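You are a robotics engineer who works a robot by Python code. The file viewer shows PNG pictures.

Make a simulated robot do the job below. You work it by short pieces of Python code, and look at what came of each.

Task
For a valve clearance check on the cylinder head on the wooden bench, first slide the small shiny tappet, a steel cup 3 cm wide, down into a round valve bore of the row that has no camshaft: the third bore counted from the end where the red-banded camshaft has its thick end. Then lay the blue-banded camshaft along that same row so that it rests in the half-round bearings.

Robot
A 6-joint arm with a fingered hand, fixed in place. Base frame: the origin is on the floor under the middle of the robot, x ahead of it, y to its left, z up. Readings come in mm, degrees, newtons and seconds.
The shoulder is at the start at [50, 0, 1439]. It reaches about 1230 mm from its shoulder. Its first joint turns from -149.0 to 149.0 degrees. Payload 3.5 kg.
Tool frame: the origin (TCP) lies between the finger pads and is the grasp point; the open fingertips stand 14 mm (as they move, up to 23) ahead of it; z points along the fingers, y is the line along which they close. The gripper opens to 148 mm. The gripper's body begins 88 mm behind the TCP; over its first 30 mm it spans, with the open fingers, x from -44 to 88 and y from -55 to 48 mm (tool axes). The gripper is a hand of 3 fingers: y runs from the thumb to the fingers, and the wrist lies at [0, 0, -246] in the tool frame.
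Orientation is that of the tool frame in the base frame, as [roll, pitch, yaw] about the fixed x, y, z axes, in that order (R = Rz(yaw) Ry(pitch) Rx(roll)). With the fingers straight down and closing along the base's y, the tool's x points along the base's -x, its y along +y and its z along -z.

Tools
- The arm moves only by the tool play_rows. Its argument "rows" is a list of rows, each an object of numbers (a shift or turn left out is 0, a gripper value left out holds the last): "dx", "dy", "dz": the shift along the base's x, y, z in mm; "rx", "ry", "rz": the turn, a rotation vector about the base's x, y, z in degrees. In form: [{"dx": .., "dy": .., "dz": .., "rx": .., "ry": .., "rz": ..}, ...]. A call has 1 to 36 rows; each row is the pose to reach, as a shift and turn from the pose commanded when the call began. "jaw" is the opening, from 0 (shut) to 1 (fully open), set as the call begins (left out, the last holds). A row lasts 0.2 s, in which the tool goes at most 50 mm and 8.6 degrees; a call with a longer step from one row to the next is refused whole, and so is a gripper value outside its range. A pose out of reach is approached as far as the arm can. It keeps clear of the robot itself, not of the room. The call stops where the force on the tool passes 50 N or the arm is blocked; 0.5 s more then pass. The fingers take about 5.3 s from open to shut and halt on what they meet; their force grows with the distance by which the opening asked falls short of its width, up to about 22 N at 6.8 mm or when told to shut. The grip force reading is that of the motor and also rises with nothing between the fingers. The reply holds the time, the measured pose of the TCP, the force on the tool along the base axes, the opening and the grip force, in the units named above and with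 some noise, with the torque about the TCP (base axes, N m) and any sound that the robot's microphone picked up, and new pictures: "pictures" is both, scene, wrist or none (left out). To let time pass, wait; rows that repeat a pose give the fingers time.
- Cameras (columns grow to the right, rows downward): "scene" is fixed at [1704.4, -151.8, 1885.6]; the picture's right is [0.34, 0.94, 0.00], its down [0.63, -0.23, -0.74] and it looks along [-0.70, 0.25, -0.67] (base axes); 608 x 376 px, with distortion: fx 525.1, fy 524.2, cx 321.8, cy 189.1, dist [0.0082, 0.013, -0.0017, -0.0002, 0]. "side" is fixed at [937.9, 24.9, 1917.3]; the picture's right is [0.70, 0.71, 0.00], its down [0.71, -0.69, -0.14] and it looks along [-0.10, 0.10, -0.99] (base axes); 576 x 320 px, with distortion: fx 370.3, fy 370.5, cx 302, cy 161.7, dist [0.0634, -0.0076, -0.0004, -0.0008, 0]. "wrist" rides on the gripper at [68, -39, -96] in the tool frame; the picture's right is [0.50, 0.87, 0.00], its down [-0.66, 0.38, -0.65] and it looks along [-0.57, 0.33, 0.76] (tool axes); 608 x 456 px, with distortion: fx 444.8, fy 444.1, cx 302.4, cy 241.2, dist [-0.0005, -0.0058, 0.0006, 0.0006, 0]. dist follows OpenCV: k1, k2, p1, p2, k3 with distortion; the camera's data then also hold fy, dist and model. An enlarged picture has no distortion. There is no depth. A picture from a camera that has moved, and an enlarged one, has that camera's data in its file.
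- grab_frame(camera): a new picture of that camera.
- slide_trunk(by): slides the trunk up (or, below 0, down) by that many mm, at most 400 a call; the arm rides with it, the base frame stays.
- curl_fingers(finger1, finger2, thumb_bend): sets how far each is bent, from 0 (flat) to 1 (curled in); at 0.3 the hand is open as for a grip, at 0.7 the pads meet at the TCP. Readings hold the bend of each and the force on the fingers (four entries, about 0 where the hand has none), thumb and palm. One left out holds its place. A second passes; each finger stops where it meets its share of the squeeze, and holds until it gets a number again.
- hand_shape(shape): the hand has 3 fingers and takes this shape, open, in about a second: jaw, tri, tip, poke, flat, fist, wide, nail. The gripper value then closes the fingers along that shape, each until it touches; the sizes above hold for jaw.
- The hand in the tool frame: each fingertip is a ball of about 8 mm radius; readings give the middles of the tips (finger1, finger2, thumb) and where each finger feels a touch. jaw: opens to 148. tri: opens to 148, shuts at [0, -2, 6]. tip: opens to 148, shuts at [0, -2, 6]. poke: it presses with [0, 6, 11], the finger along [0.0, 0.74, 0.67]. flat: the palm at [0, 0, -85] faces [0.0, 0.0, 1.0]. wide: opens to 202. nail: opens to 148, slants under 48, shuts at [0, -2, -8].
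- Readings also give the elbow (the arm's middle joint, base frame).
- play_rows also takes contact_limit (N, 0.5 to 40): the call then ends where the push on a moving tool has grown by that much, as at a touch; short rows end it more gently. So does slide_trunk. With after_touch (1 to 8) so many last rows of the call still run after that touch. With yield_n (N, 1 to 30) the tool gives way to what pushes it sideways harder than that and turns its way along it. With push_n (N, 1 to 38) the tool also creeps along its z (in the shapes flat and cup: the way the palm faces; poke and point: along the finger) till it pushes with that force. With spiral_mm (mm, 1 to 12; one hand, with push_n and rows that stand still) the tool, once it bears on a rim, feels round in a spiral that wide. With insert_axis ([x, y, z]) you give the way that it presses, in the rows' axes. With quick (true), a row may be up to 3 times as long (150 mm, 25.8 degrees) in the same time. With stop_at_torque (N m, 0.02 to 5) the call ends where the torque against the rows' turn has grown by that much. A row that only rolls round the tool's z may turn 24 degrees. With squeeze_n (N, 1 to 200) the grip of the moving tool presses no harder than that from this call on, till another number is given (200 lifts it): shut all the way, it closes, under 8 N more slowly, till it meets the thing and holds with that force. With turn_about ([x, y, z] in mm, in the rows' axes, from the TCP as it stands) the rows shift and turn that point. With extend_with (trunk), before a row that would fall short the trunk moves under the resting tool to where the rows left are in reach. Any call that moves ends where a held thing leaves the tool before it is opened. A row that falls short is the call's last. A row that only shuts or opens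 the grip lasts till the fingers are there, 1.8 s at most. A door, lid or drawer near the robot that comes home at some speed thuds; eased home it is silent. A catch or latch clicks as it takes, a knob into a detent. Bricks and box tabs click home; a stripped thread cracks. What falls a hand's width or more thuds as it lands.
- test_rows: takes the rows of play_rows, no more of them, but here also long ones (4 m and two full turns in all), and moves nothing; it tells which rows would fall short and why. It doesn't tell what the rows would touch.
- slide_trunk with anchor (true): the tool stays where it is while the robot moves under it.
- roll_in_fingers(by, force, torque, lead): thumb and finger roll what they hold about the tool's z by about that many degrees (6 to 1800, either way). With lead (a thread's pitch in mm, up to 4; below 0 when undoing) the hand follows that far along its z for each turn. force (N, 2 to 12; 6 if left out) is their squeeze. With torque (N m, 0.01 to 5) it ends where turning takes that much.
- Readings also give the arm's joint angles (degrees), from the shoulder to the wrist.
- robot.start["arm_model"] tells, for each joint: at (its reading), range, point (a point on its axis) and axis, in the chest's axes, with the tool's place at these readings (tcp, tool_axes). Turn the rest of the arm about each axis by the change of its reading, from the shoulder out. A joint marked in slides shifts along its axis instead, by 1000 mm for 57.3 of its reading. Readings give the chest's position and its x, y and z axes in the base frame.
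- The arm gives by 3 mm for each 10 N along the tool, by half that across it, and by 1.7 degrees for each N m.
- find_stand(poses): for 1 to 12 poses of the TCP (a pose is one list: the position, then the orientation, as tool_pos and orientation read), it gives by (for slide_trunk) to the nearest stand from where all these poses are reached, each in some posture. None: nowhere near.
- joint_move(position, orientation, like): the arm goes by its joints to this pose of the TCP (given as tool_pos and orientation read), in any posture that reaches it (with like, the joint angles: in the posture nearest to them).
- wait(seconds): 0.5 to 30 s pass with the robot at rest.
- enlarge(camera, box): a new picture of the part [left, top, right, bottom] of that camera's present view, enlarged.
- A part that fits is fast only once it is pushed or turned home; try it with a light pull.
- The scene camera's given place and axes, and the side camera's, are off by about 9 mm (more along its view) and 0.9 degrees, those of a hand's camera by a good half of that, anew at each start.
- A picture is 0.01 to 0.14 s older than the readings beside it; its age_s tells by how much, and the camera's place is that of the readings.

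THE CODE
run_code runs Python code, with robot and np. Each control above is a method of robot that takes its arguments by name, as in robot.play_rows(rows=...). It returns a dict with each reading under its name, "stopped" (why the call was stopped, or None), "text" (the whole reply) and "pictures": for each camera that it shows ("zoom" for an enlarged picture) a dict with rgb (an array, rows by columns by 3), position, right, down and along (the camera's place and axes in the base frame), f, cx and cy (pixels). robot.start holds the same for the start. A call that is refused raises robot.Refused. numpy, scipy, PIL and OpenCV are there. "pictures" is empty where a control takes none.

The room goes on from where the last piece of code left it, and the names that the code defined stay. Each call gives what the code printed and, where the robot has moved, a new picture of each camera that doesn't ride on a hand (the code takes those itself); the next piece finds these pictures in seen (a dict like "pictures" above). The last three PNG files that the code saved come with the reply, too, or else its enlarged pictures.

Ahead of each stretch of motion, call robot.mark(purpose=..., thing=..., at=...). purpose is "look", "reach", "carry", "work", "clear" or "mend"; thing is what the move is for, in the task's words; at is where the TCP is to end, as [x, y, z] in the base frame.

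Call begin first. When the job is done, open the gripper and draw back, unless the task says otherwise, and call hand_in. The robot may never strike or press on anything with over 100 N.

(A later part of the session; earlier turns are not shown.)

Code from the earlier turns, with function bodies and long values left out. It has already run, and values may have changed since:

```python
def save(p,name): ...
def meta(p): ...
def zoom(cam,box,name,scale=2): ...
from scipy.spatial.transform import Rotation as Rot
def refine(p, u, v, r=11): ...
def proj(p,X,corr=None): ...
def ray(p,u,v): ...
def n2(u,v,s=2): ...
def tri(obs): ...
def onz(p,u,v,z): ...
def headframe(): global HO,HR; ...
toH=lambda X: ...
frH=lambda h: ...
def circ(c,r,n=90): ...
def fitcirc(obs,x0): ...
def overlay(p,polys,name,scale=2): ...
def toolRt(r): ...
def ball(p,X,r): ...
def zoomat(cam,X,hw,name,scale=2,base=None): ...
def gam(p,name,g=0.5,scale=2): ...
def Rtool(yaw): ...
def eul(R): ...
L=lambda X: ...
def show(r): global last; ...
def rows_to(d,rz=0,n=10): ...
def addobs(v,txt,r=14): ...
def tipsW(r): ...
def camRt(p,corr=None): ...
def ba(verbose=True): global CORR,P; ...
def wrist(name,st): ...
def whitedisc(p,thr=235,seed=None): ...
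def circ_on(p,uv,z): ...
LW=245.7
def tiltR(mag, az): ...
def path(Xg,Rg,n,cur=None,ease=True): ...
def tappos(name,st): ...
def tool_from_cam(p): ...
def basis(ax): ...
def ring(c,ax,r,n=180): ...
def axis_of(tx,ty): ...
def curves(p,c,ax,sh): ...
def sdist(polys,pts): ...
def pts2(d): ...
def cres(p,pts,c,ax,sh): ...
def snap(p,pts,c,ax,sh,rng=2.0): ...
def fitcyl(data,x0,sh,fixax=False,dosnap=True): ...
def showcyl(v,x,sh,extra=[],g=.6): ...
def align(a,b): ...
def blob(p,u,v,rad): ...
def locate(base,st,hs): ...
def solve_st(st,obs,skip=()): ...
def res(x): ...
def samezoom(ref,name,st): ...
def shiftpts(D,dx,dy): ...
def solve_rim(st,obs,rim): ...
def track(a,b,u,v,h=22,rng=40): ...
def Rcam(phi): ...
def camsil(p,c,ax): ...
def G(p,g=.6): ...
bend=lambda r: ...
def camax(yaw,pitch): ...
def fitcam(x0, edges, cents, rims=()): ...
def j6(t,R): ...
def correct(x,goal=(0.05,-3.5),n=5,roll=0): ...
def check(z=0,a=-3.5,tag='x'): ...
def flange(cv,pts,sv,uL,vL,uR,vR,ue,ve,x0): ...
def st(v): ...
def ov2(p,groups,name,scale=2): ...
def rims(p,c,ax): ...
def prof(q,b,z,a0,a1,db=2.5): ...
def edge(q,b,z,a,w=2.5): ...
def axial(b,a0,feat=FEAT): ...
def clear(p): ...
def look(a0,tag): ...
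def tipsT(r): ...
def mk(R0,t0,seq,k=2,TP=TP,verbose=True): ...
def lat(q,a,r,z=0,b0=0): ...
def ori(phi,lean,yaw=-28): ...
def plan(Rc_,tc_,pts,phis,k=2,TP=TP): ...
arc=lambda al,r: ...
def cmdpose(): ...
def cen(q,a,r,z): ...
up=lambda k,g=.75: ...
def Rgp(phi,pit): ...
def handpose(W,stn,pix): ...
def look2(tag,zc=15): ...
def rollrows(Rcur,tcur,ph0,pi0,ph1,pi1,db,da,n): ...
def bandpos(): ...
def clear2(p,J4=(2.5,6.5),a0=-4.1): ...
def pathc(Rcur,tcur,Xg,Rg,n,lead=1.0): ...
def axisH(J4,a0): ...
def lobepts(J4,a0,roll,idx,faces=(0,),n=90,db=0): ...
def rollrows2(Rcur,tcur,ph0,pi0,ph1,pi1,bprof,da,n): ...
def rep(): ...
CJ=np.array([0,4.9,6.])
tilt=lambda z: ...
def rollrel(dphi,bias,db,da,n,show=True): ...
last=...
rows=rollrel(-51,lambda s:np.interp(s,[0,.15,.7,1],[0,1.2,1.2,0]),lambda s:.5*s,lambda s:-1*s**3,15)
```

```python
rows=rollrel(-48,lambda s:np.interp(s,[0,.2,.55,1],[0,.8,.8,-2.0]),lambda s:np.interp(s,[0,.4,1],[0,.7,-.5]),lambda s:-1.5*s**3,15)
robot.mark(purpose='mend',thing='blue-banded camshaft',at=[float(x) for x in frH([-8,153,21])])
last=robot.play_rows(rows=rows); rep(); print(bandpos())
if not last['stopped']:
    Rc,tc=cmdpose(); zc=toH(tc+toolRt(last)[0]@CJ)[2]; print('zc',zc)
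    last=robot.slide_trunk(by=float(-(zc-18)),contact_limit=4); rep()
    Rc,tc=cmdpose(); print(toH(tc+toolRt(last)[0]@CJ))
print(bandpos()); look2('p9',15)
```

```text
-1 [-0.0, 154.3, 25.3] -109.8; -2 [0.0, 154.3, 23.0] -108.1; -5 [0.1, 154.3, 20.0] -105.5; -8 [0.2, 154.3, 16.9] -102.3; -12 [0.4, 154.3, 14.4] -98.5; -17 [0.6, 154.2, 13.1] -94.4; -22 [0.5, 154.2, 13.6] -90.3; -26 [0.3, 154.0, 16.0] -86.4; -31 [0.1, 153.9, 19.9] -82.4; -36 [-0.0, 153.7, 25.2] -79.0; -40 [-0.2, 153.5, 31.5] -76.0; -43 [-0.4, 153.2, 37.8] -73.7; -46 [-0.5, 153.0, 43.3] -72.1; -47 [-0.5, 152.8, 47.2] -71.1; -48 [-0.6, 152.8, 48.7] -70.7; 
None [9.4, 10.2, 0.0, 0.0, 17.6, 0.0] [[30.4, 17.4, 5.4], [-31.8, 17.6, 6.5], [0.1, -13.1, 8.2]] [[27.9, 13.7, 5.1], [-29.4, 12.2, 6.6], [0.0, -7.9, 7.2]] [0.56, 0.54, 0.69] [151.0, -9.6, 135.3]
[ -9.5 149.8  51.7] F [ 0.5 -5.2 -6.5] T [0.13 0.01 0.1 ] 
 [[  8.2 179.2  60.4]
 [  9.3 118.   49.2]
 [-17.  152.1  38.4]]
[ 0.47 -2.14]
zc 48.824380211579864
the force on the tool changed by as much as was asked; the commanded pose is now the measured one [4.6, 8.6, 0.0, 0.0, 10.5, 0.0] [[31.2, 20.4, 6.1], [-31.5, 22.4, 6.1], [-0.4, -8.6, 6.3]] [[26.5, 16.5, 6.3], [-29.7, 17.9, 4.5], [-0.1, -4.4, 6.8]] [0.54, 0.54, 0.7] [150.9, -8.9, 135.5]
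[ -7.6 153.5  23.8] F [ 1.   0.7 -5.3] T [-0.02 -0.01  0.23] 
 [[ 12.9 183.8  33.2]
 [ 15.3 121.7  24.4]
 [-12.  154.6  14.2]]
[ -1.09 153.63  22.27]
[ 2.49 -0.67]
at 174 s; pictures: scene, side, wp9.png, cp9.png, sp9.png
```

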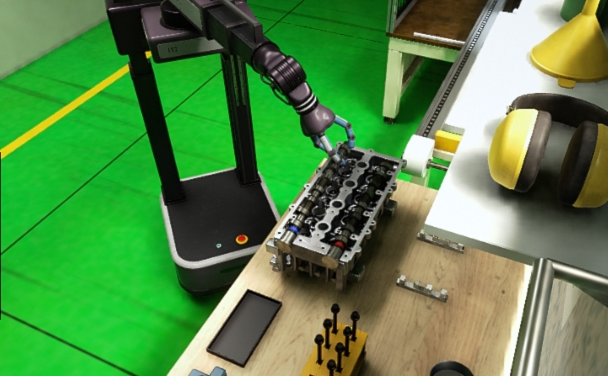

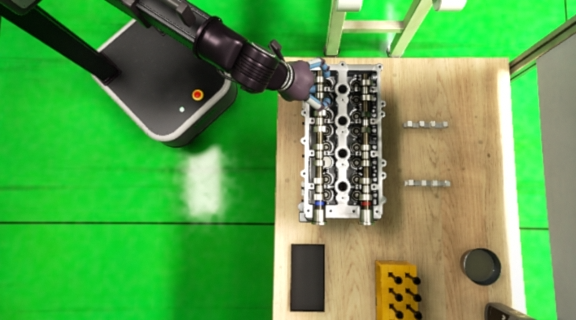

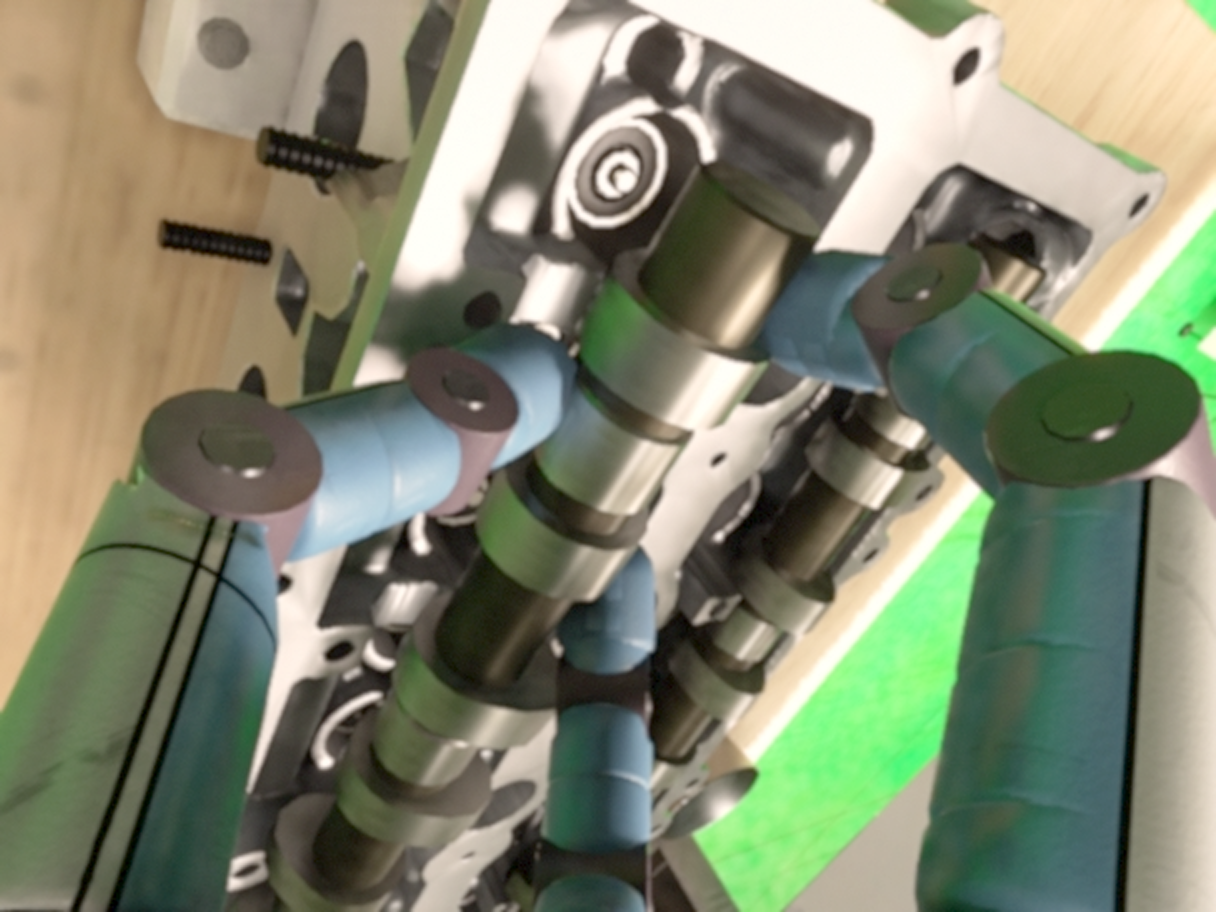

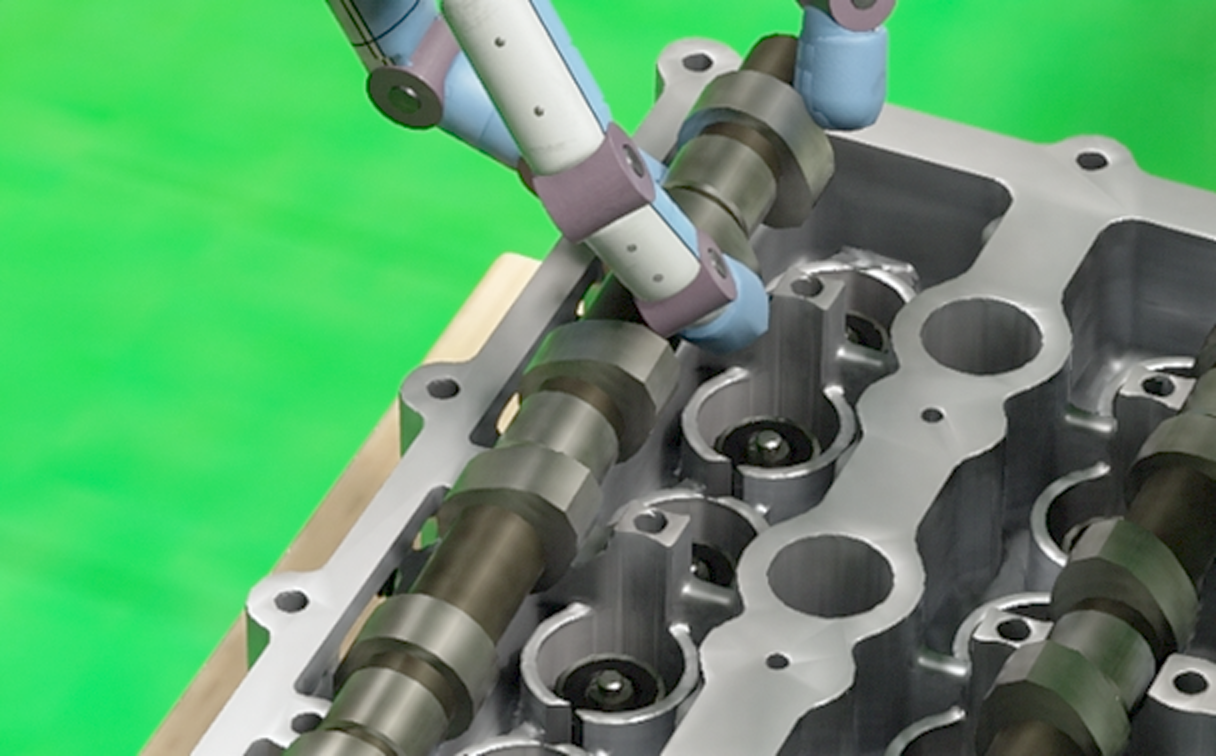

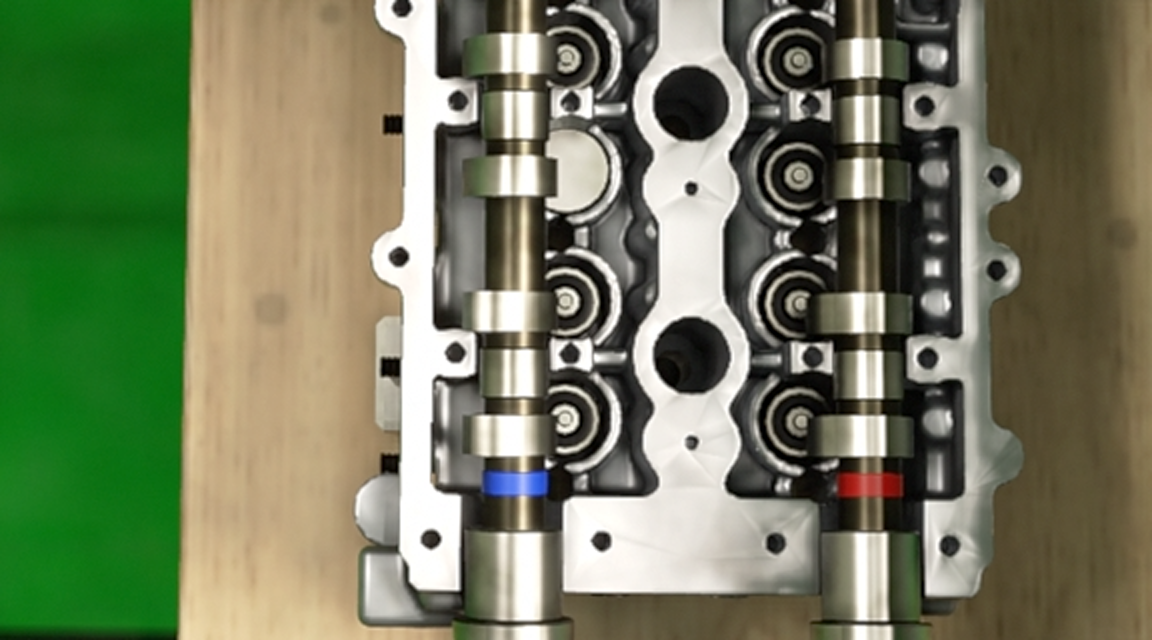

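```python
robot.mark(purpose='mend',thing='blue-banded camshaft',at=[float(x) for x in frH([-7.6,153.5,20])])
last=robot.slide_trunk(by=-4,contact_limit=5); rep()
last=robot.curl_fingers(thumb_bend=bend(15)); rep()
print(bandpos()); look(-5.1,'p10')
```

```text
the force on the tool changed by as much as was asked; the commanded pose is now the measured one [5.5, 9.2, 0.0, 0.0, 13.0, 0.0] [[30.8, 20.0, 7.0], [-30.6, 20.5, 7.0], [0.3, -9.8, 7.0]] [[27.8, 16.1, 7.5], [-28.3, 16.7, 5.5], [0.0, -4.7, 7.4]] [0.54, 0.54, 0.69] [150.9, -8.8, 135.8]
[ -8.6 153.5  22.6] F [ 0.2  0.9 -5.8] T [-0.08  0.01  0.1 ] 
 [[ 11.9 183.7  30.9]
 [ 13.2 123.   21.7]
 [-13.7 155.4  11.9]]
None [0.0, 0.6, 0.1, 0.1, 3.9, 0.0] [[36.8, 15.8, 7.3], [-29.0, 20.0, 5.5], [0.3, -13.3, 6.1]] [None, [-22.9, 16.0, 9.2], [-2.4, -14.3, 14.8]] [0.52, 0.56, 0.67] [150.9, -8.9, 135.6]
[ -9.5 151.7  22.5] F [2.8 0.2 1.5] T [-0.    0.04  0.01] 
 [[  7.5 188.1  29.5]
 [ 11.  122.6  22.9]
 [-18.1 153.8  10.9]]
[1.05 0.34]
at 176 s; pictures: scene, side, wp10.png, cp10.png, sp10.png
```

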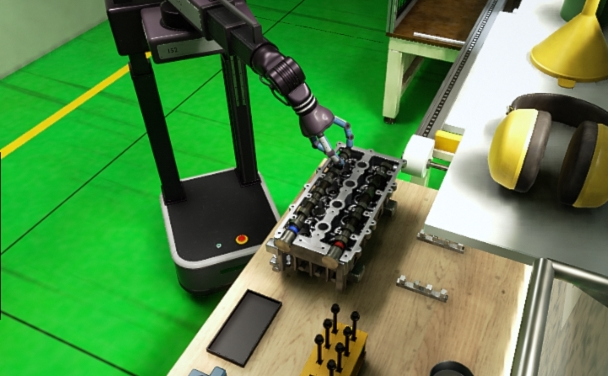

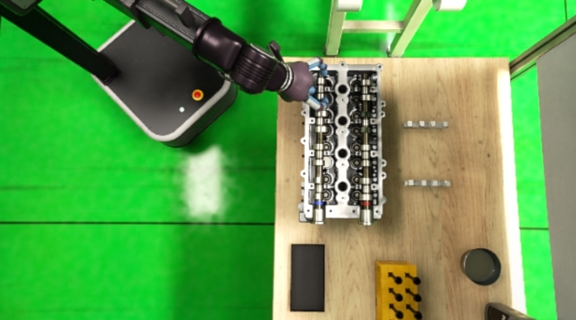

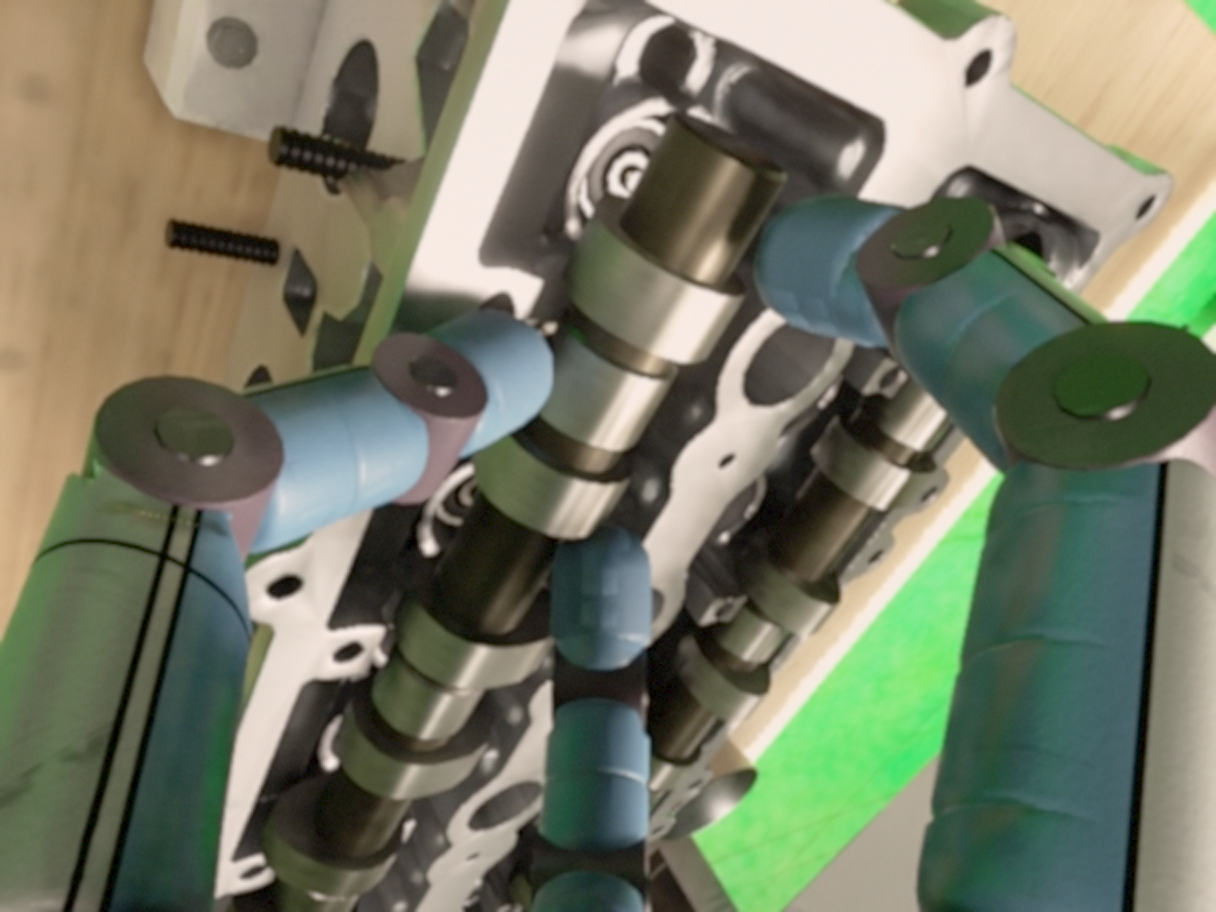

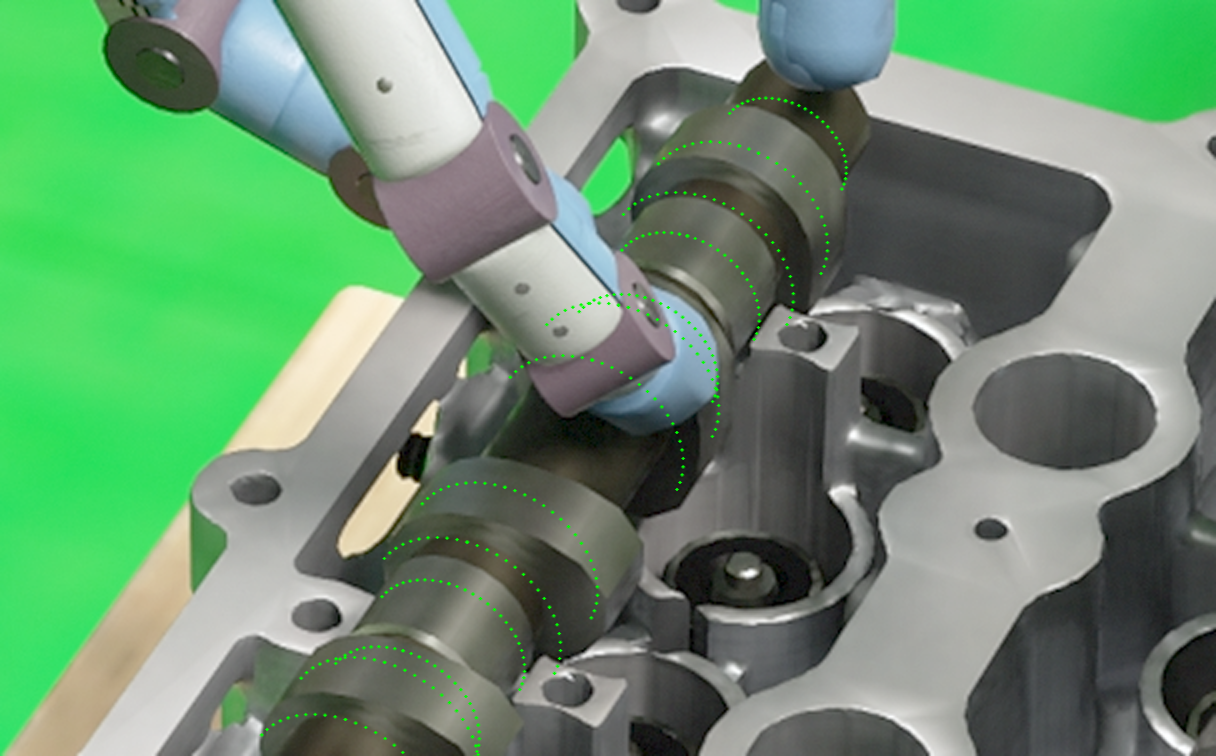

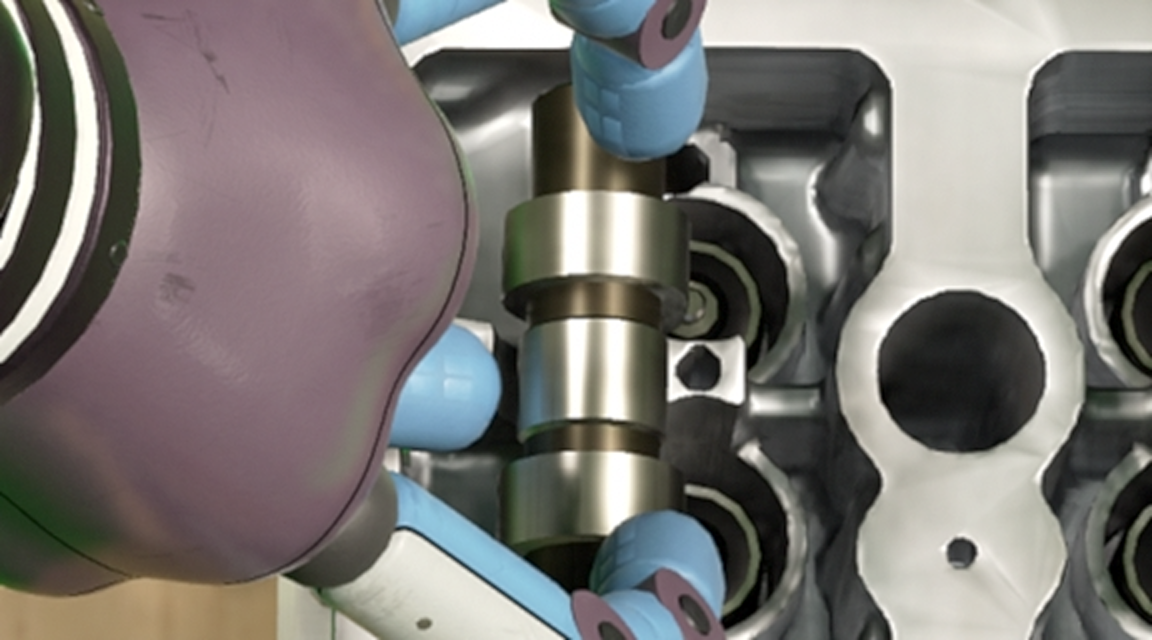

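```python
robot.mark(purpose='mend',thing='blue-banded camshaft',at=[float(x) for x in frH([1.2,155,11])])
last=robot.slide_trunk(by=35); rep()
Rcur=toolRt(last)[0]; tcur=cmdpose()[1]; print(np.round(toH(tcur),1), 'wrist z',toH(tcur-LW*Rcur[:,2]))
rows,poses=pathc(Rcur,tcur,frH([5.0,155.2,0]),Rgp(25,2.5),14,2.2)
bow=lambda k:HR@[2.5*np.sin(np.pi*(k+1)/len(rows))**2,0,0]
for k,(Rk,X) in enumerate(poses):
    X=X+bow(k); g=14*max(0,.2*(k+1)-.3); T=tipsT(min(42.,30+g)); T[2,1]=-min(42,14+g)
    tp=[toH(X+Rk@x) for x in T]; print(k,np.round(toH(X),1),np.round(tp,0).tolist(),np.round([clear2(p,(2.9,6.2),-4.4) for p in tp],1))
for k,r in enumerate(rows):
    d=bow(k); r['dx']+=float(d[0]); r['dy']+=float(d[1])
print(robot.test_rows(rows=rows)['text'][:200], j6(poses[-1][1],poses[-1][0]))
look(-5.1,'p11'); print(bandpos())
q=zoomat('side',frH([-5,0,0]),24,'r3'); gam(q,'r3.png',.8)
```

```text
None [0.0, 0.0, 0.0, 0.0, 0.0, 0.1] [[29.3, 17.2, 5.7], [-29.0, 16.6, 5.6], [0.8, -14.1, 8.1]] None [0.56, 0.56, 0.69] [150.8, -9.0, 135.6]
[ -8.6 154.   55.6] F [-0.4  1.  -0.4] T [ 0.01  0.   -0.03] 
 [[  8.8 182.6  63.6]
 [  8.9 125.1  54.2]
 [-17.  156.9  41.9]]
[ -8.5 152.4  57.9] wrist z [-127.95  117.48  269.74]
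0 [ -7.9 152.5  56.2] [[8.0, 178.0, 62.0], [8.0, 127.0, 54.0], [-17.0, 154.0, 44.0]] [30.6 23.9 21.1]
1 [ -6.4 152.7  51.8] [[10.0, 180.0, 57.0], [11.0, 126.0, 49.0], [-18.0, 154.0, 40.0]] [26.1 19.6 17.6]
2 [ -4.2 153.1  45.5] [[14.0, 182.0, 51.0], [14.0, 124.0, 42.0], [-19.0, 155.0, 33.0]] [20.4 14.4 13.7]
3 [ -1.8 153.5  38.7] [[18.0, 185.0, 43.0], [18.0, 122.0, 35.0], [-20.0, 155.0, 27.0]] [14.7  9.7 10.8]
4 [  0.7 153.9  32.5] [[22.0, 188.0, 36.0], [21.0, 120.0, 27.0], [-21.0, 155.0, 21.0]] [10.8  7.4  9.4]
5 [  2.9 154.3  27.9] [[25.0, 191.0, 29.0], [24.0, 118.0, 21.0], [-23.0, 156.0, 18.0]] [9.1 7.1 9.4]
6 [  4.6 154.6  25.5] [[26.0, 191.0, 24.0], [25.0, 119.0, 17.0], [-25.0, 156.0, 18.0]] [ 7.6  6.1 10.6]
7 [  5.6 154.8  25.5] [[27.0, 192.0, 21.0], [26.0, 119.0, 15.0], [-27.0, 155.0, 22.0]] [ 7.2  5.7 13.2]
8 [  6.1 155.   28. ] [[26.0, 192.0, 21.0], [26.0, 119.0, 16.0], [-29.0, 155.0, 28.0]] [ 7.2  5.6 17.5]
9 [  6.1 155.1  32.2] [[25.0, 192.0, 24.0], [25.0, 119.0, 19.0], [-32.0, 155.0, 36.0]] [ 7.6  5.9 23.5]
10 [  5.8 155.2  37.3] [[24.0, 192.0, 27.0], [24.0, 119.0, 23.0], [-35.0, 155.0, 45.0]] [ 8.6  6.8 30.9]
11 [  5.4 155.2  42.2] [[23.0, 192.0, 31.0], [23.0, 119.0, 27.0], [-36.0, 155.0, 52.0]] [10.   8.2 37.2]
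12 [  5.1 155.2  45.9] [[22.0, 192.0, 33.0], [22.0, 119.0, 30.0], [-36.0, 155.0, 58.0]] [11.4  9.7 41.1]
13 [  5.  155.2  47.3] [[21.0, 192.0, 35.0], [21.0, 119.0, 31.0], [-36.0, 155.0, 60.0]] [11.9 10.4 42.5]
every row is in reach
fingertips at the last pose, as now bent (base frame): [[740.0, 295.0, 1070.0], [781.0, 253.0, 1068.0], [741.0, 254.0, 1080.0]] -113.99359104772454
[2.13 0.24]
at 177 s; pictures: scene, side, cp11.png, sp11.png, r3.png
```

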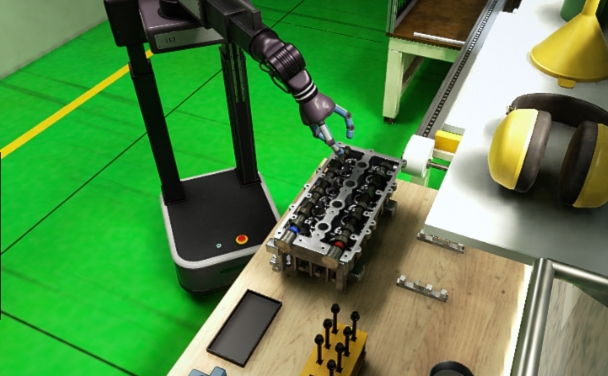

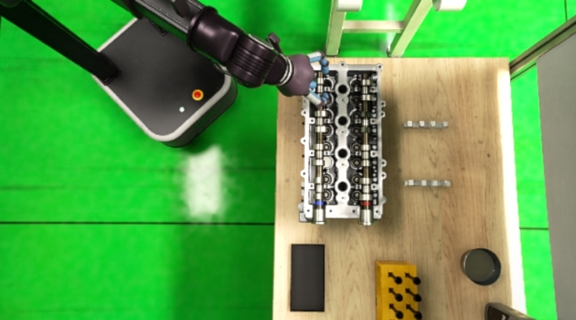

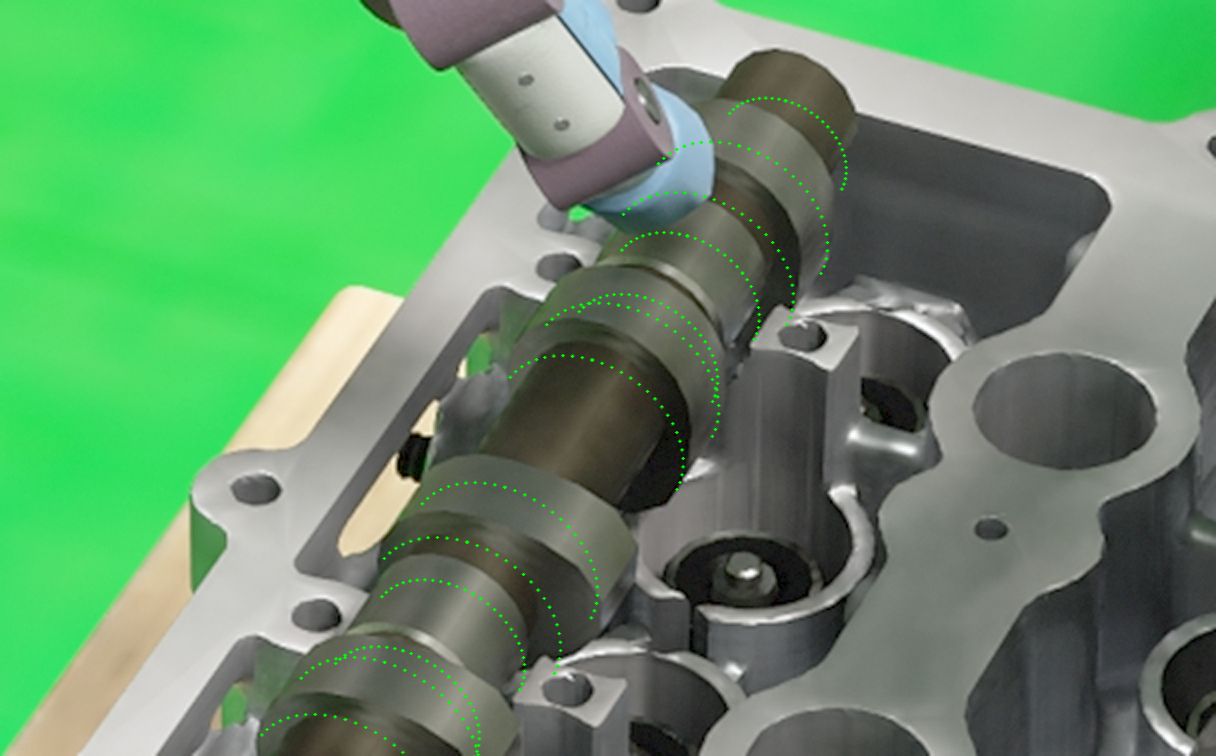

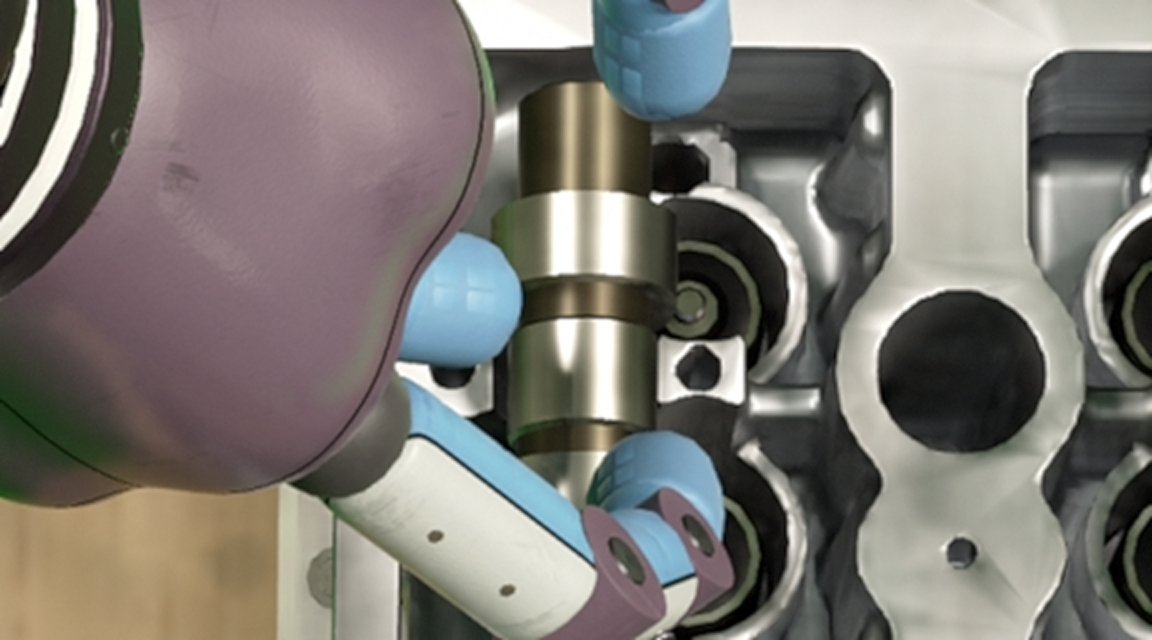

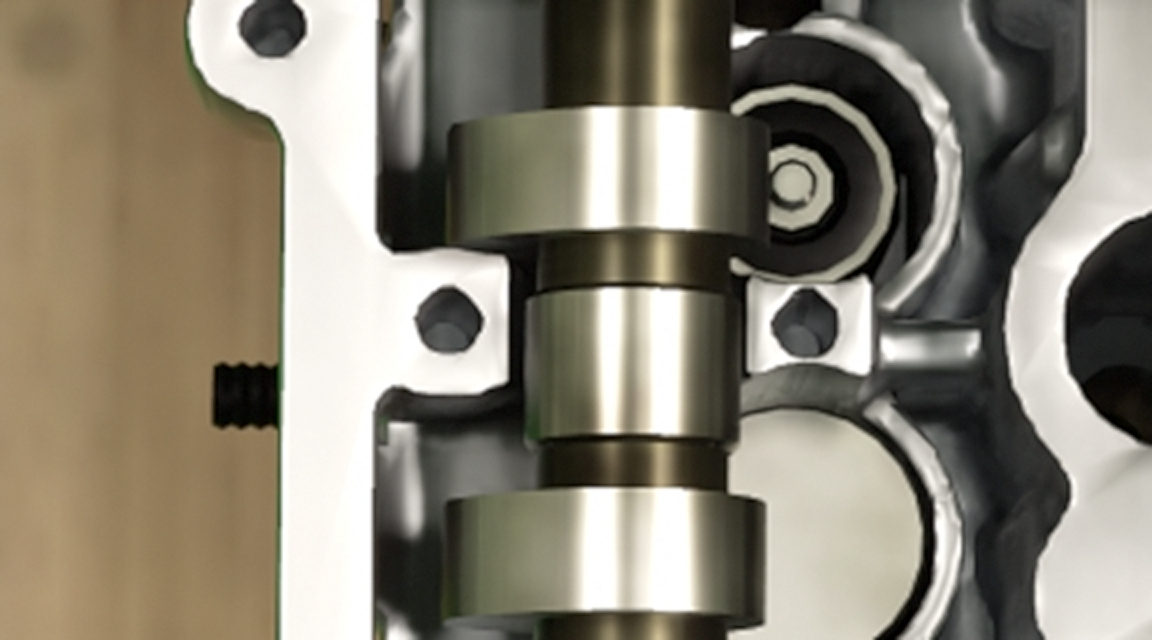

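```python
rows,poses=pathc(Rcur,tcur,frH([3.6,155.3,0]),Rgp(25,2.5),14,2.2)
for k,r in enumerate(rows):
    d=bow(k); r['dx']+=float(d[0]); r['dy']+=float(d[1])
robot.mark(purpose='mend',thing='blue-banded camshaft',at=[float(x) for x in frH([-.4,155.3,12.5])])
last=robot.play_rows(rows=rows,jaw=(2*42-16)/148); rep()
assert not last['stopped']
last=robot.slide_trunk(by=-34.5,contact_limit=6); rep()
assert not last['stopped']
tc=toH(cmdpose()[1]); print(tc)
last=robot.play_rows(rows=rows_to(HR@[-.5-tc[0],0,0],0,3)); rep()
last=robot.curl_fingers(finger1=bend(33),finger2=bend(33),thumb_bend=0.75); rep()
look(-5.1,'p12'); print(bandpos())
```

```text
None [0.0, 0.0, 0.0, 0.1, 0.0, 0.0] [[37.3, 20.9, 5.9], [-36.4, 21.6, 5.7], [0.7, -42.6, 6.0]] None [0.51, 0.52, 0.51] [-155.1, -2.7, 135.0]
[  4.  156.1  45.6] F [-0.3  0.4  0.5] T [ 0.   -0.03 -0.01] 
 [[ 20.5 194.   33.2]
 [ 21.3 120.4  29.6]
 [-37.1 156.1  58.1]]
None [0.0, 0.1, 0.0, 0.0, 0.1, 0.0] [[37.3, 20.9, 5.9], [-36.4, 21.6, 5.7], [0.7, -42.6, 6.0]] None [0.51, 0.52, 0.51] [-154.9, -2.8, 134.9]
[  3. 155.  12.] F [-0.4 -0.6 -0.5] T [ 0.01 -0.01 -0.02] 
 [[ 19.4 192.9  -0.4]
 [ 20.1 119.3  -4.1]
 [-38.1 155.1  24.7]]
[  3.69 155.27  13.11]
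None [0.0, 0.0, 0.1, 0.1, 0.0, 0.1] [[37.3, 20.9, 5.9], [-36.4, 21.6, 5.7], [0.7, -42.6, 6.0]] None [0.51, 0.52, 0.51] [-155.0, -2.8, 134.9]
[ -0.7 155.8  11.5] F [-0.1 -0.4 -0.2] T [-0.    0.01 -0.04] 
 [[ 15.8 193.8  -0.8]
 [ 16.4 120.2  -4.6]
 [-41.8 156.   24.1]]
None [6.6, 6.9, 0.0, 0.0, 10.0, 0.0] [[30.5, 20.3, 5.0], [-31.0, 19.5, 6.8], [0.3, -11.4, 5.5]] [[28.8, 17.0, 5.9], [-26.9, 18.4, 6.5], [-0.1, -6.3, 3.4]] [0.54, 0.54, 0.69] [-154.9, -2.6, 134.8]
[ -0.9 153.5  11.4] F [ 0.7 -0.8  0.2] T [-0.09  0.02 -0.08] 
 [[ 15.4 184.5  -0.3]
 [ 13.8 123.2  -4.4]
 [-13.6 153.8  11.3]]
[2.   0.67]
at 186 s; pictures: scene, side, wp12.png, cp12.png, sp12.png
```

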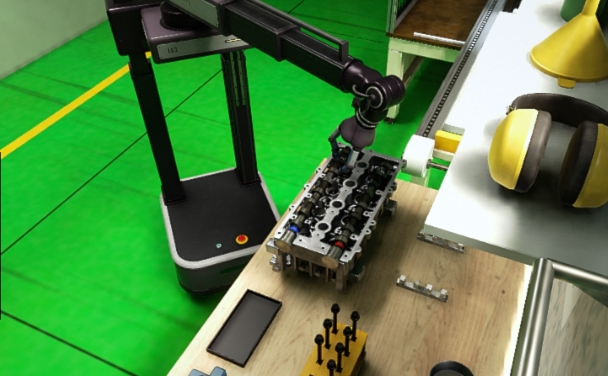

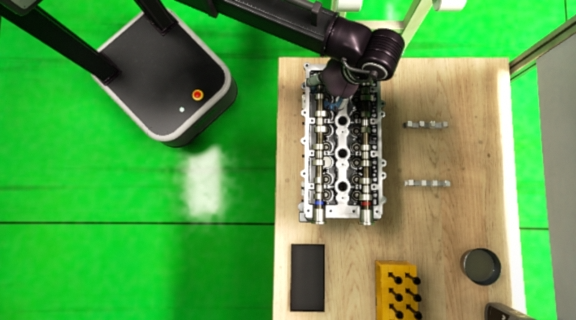

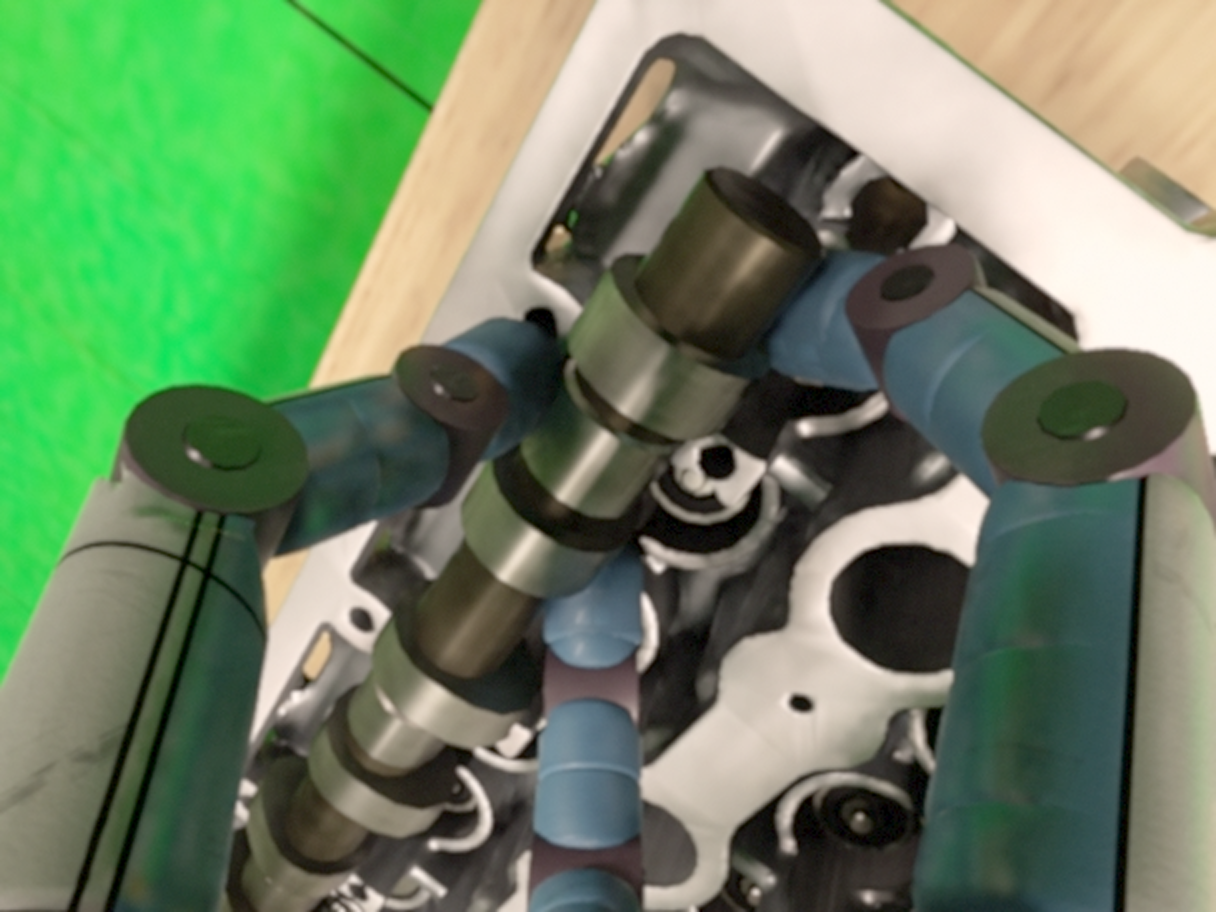

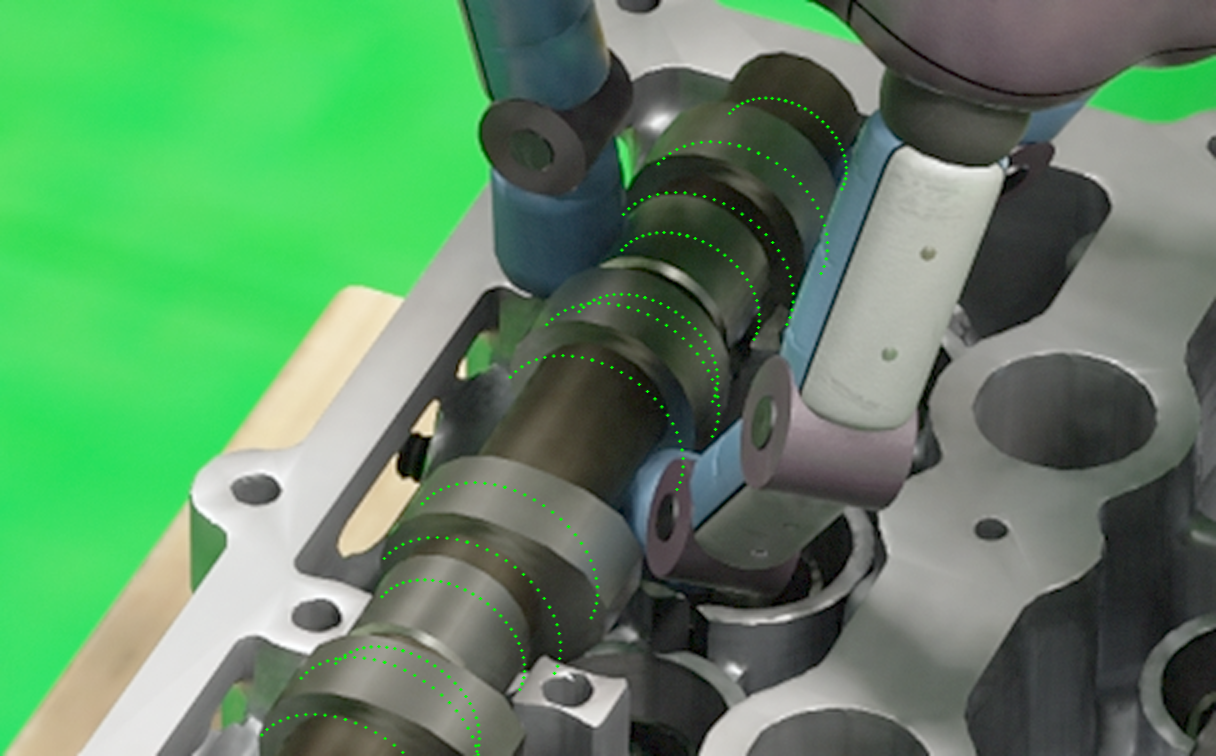

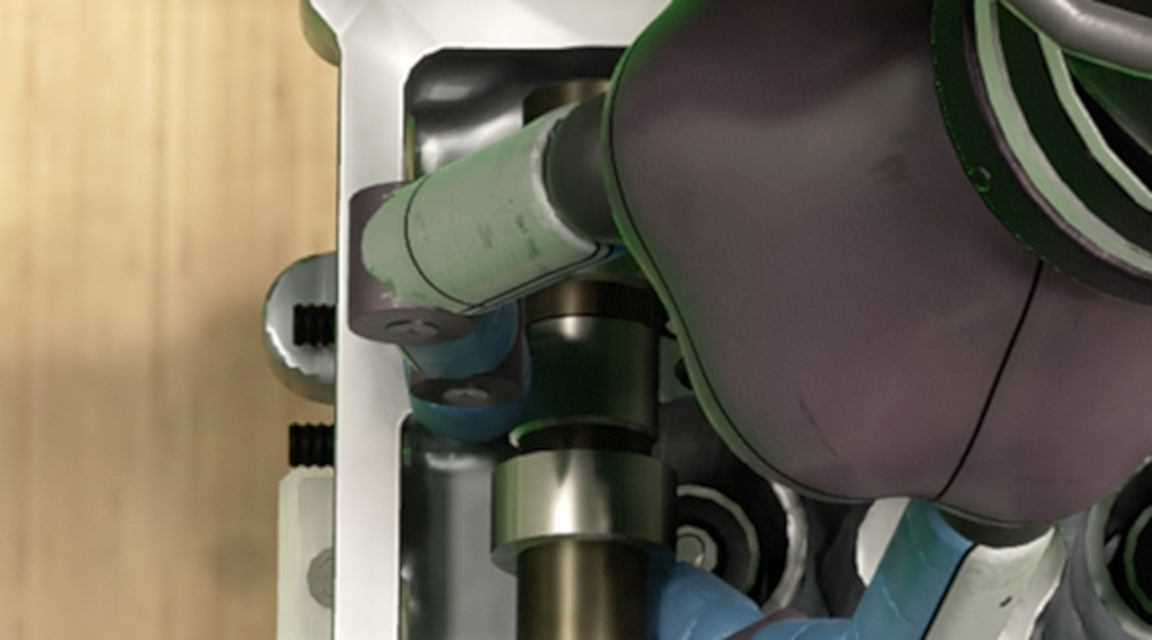

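```python
robot.mark(purpose='mend',thing='blue-banded camshaft',at=[float(x) for x in frH([-7,154,38])])
last=robot.slide_trunk(by=15,contact_limit=20); rep(); assert not last['stopped'] and last['finger forces'][4]>9
CJ=np.array([0,5.,5.5])
last=robot.play_rows(rows=rollrel(-5,lambda s:3.3*s,lambda s:-.8*s,lambda s:0,4)); rep(); assert not last['stopped']
last=robot.slide_trunk(by=14,contact_limit=20); rep(); assert not last['stopped']
rows=rollrel(-42,lambda s:np.interp(s,[0,.2,.55,1],[0,.8,.8,-1.0]),lambda s:0,lambda s:0,13)
print(bandpos()); Wx,_=wrist('wp13','P13'); gam(Wx,'wp13.png',.6)
q=zoomat('scene',frH([5,70,15]),30,'r1')
ov2(G(q,.55),[((0,255,0),lobepts((1,27),-4.9,73,[3,4,5]))],'r1.png')
```

```text
None [10.9, 10.8, 0.0, 0.0, 14.2, 0.0] [[31.1, 16.1, 5.6], [-32.1, 17.2, 7.6], [-0.2, -12.6, 8.5]] [[29.2, 11.9, 5.9], [-30.1, 13.5, 5.5], [0.1, -8.9, 5.6]] [0.56, 0.55, 0.69] [-154.9, -3.2, 134.7]
[ -1.3 155.3  28.5] F [-0.1 -2.3 -6.5] T [ 0.23  0.01 -0.07] 
 [[ 11.1 186.9  18.4]
 [ 10.9 124.   12.5]
 [-16.3 155.3  26.1]]
-1 [1.3, 155.8, 20.2] -113.7; -2 [1.0, 155.8, 17.6] -112.4; -4 [0.7, 155.8, 15.2] -111.0; -5 [0.6, 155.8, 14.1] -110.5; 
None [11.4, 10.7, 0.0, 0.0, 13.6, 0.0] [[31.2, 16.5, 6.6], [-31.1, 16.9, 5.5], [0.2, -13.6, 6.9]] [[28.7, 13.0, 6.4], [-29.0, 13.1, 5.7], [0.0, -9.4, 5.7]] [0.55, 0.55, 0.69] [-159.6, -4.2, 134.8]
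[ -2.5 156.1  20.7] F [-0.1 -1.2 -5.7] T [-0.13  0.07 -0.04] 
 [[ 10.8 188.   11.1]
 [ 11.4 125.8   7.4]
 [-17.6 156.4  19. ]]
None [10.8, 11.3, 0.1, 0.1, 14.0, 0.0] [[30.9, 15.7, 5.9], [-31.8, 16.8, 7.4], [0.9, -14.3, 7.2]] [[29.0, 12.2, 6.4], [-29.5, 12.9, 6.1], [-0.3, -8.2, 6.1]] [0.56, 0.55, 0.69] [-159.7, -4.6, 134.8]
[ -2.  153.9  33.9] F [-0.2 -4.3 -5.9] T [ 0.16  0.02 -0.08] 
 [[ 10.8 185.5  25.4]
 [ 11.1 123.2  18.6]
 [-17.9 154.9  32.2]]
-1 [0.4, 155.1, 26.3] -109.7; -3 [0.4, 155.1, 23.7] -107.8; -6 [0.4, 155.1, 20.2] -104.9; -9 [0.4, 155.1, 16.7] -101.3; -14 [0.4, 155.1, 14.1] -97.1; -19 [0.4, 155.1, 13.0] -92.7; -23 [0.4, 155.1, 13.7] -88.5; -28 [0.4, 155.1, 16.1] -84.3; -33 [0.4, 155.1, 19.9] -80.6; -36 [0.4, 155.1, 24.4] -77.6; -39 [0.4, 155.1, 28.7] -75.4; -41 [0.4, 155.1, 32.0] -74.0; -42 [0.4, 155.1, 33.2] -73.5; 
[ 1.29 -0.42]
at 190 s; pictures: scene, side, wp13.png, r1.png
```

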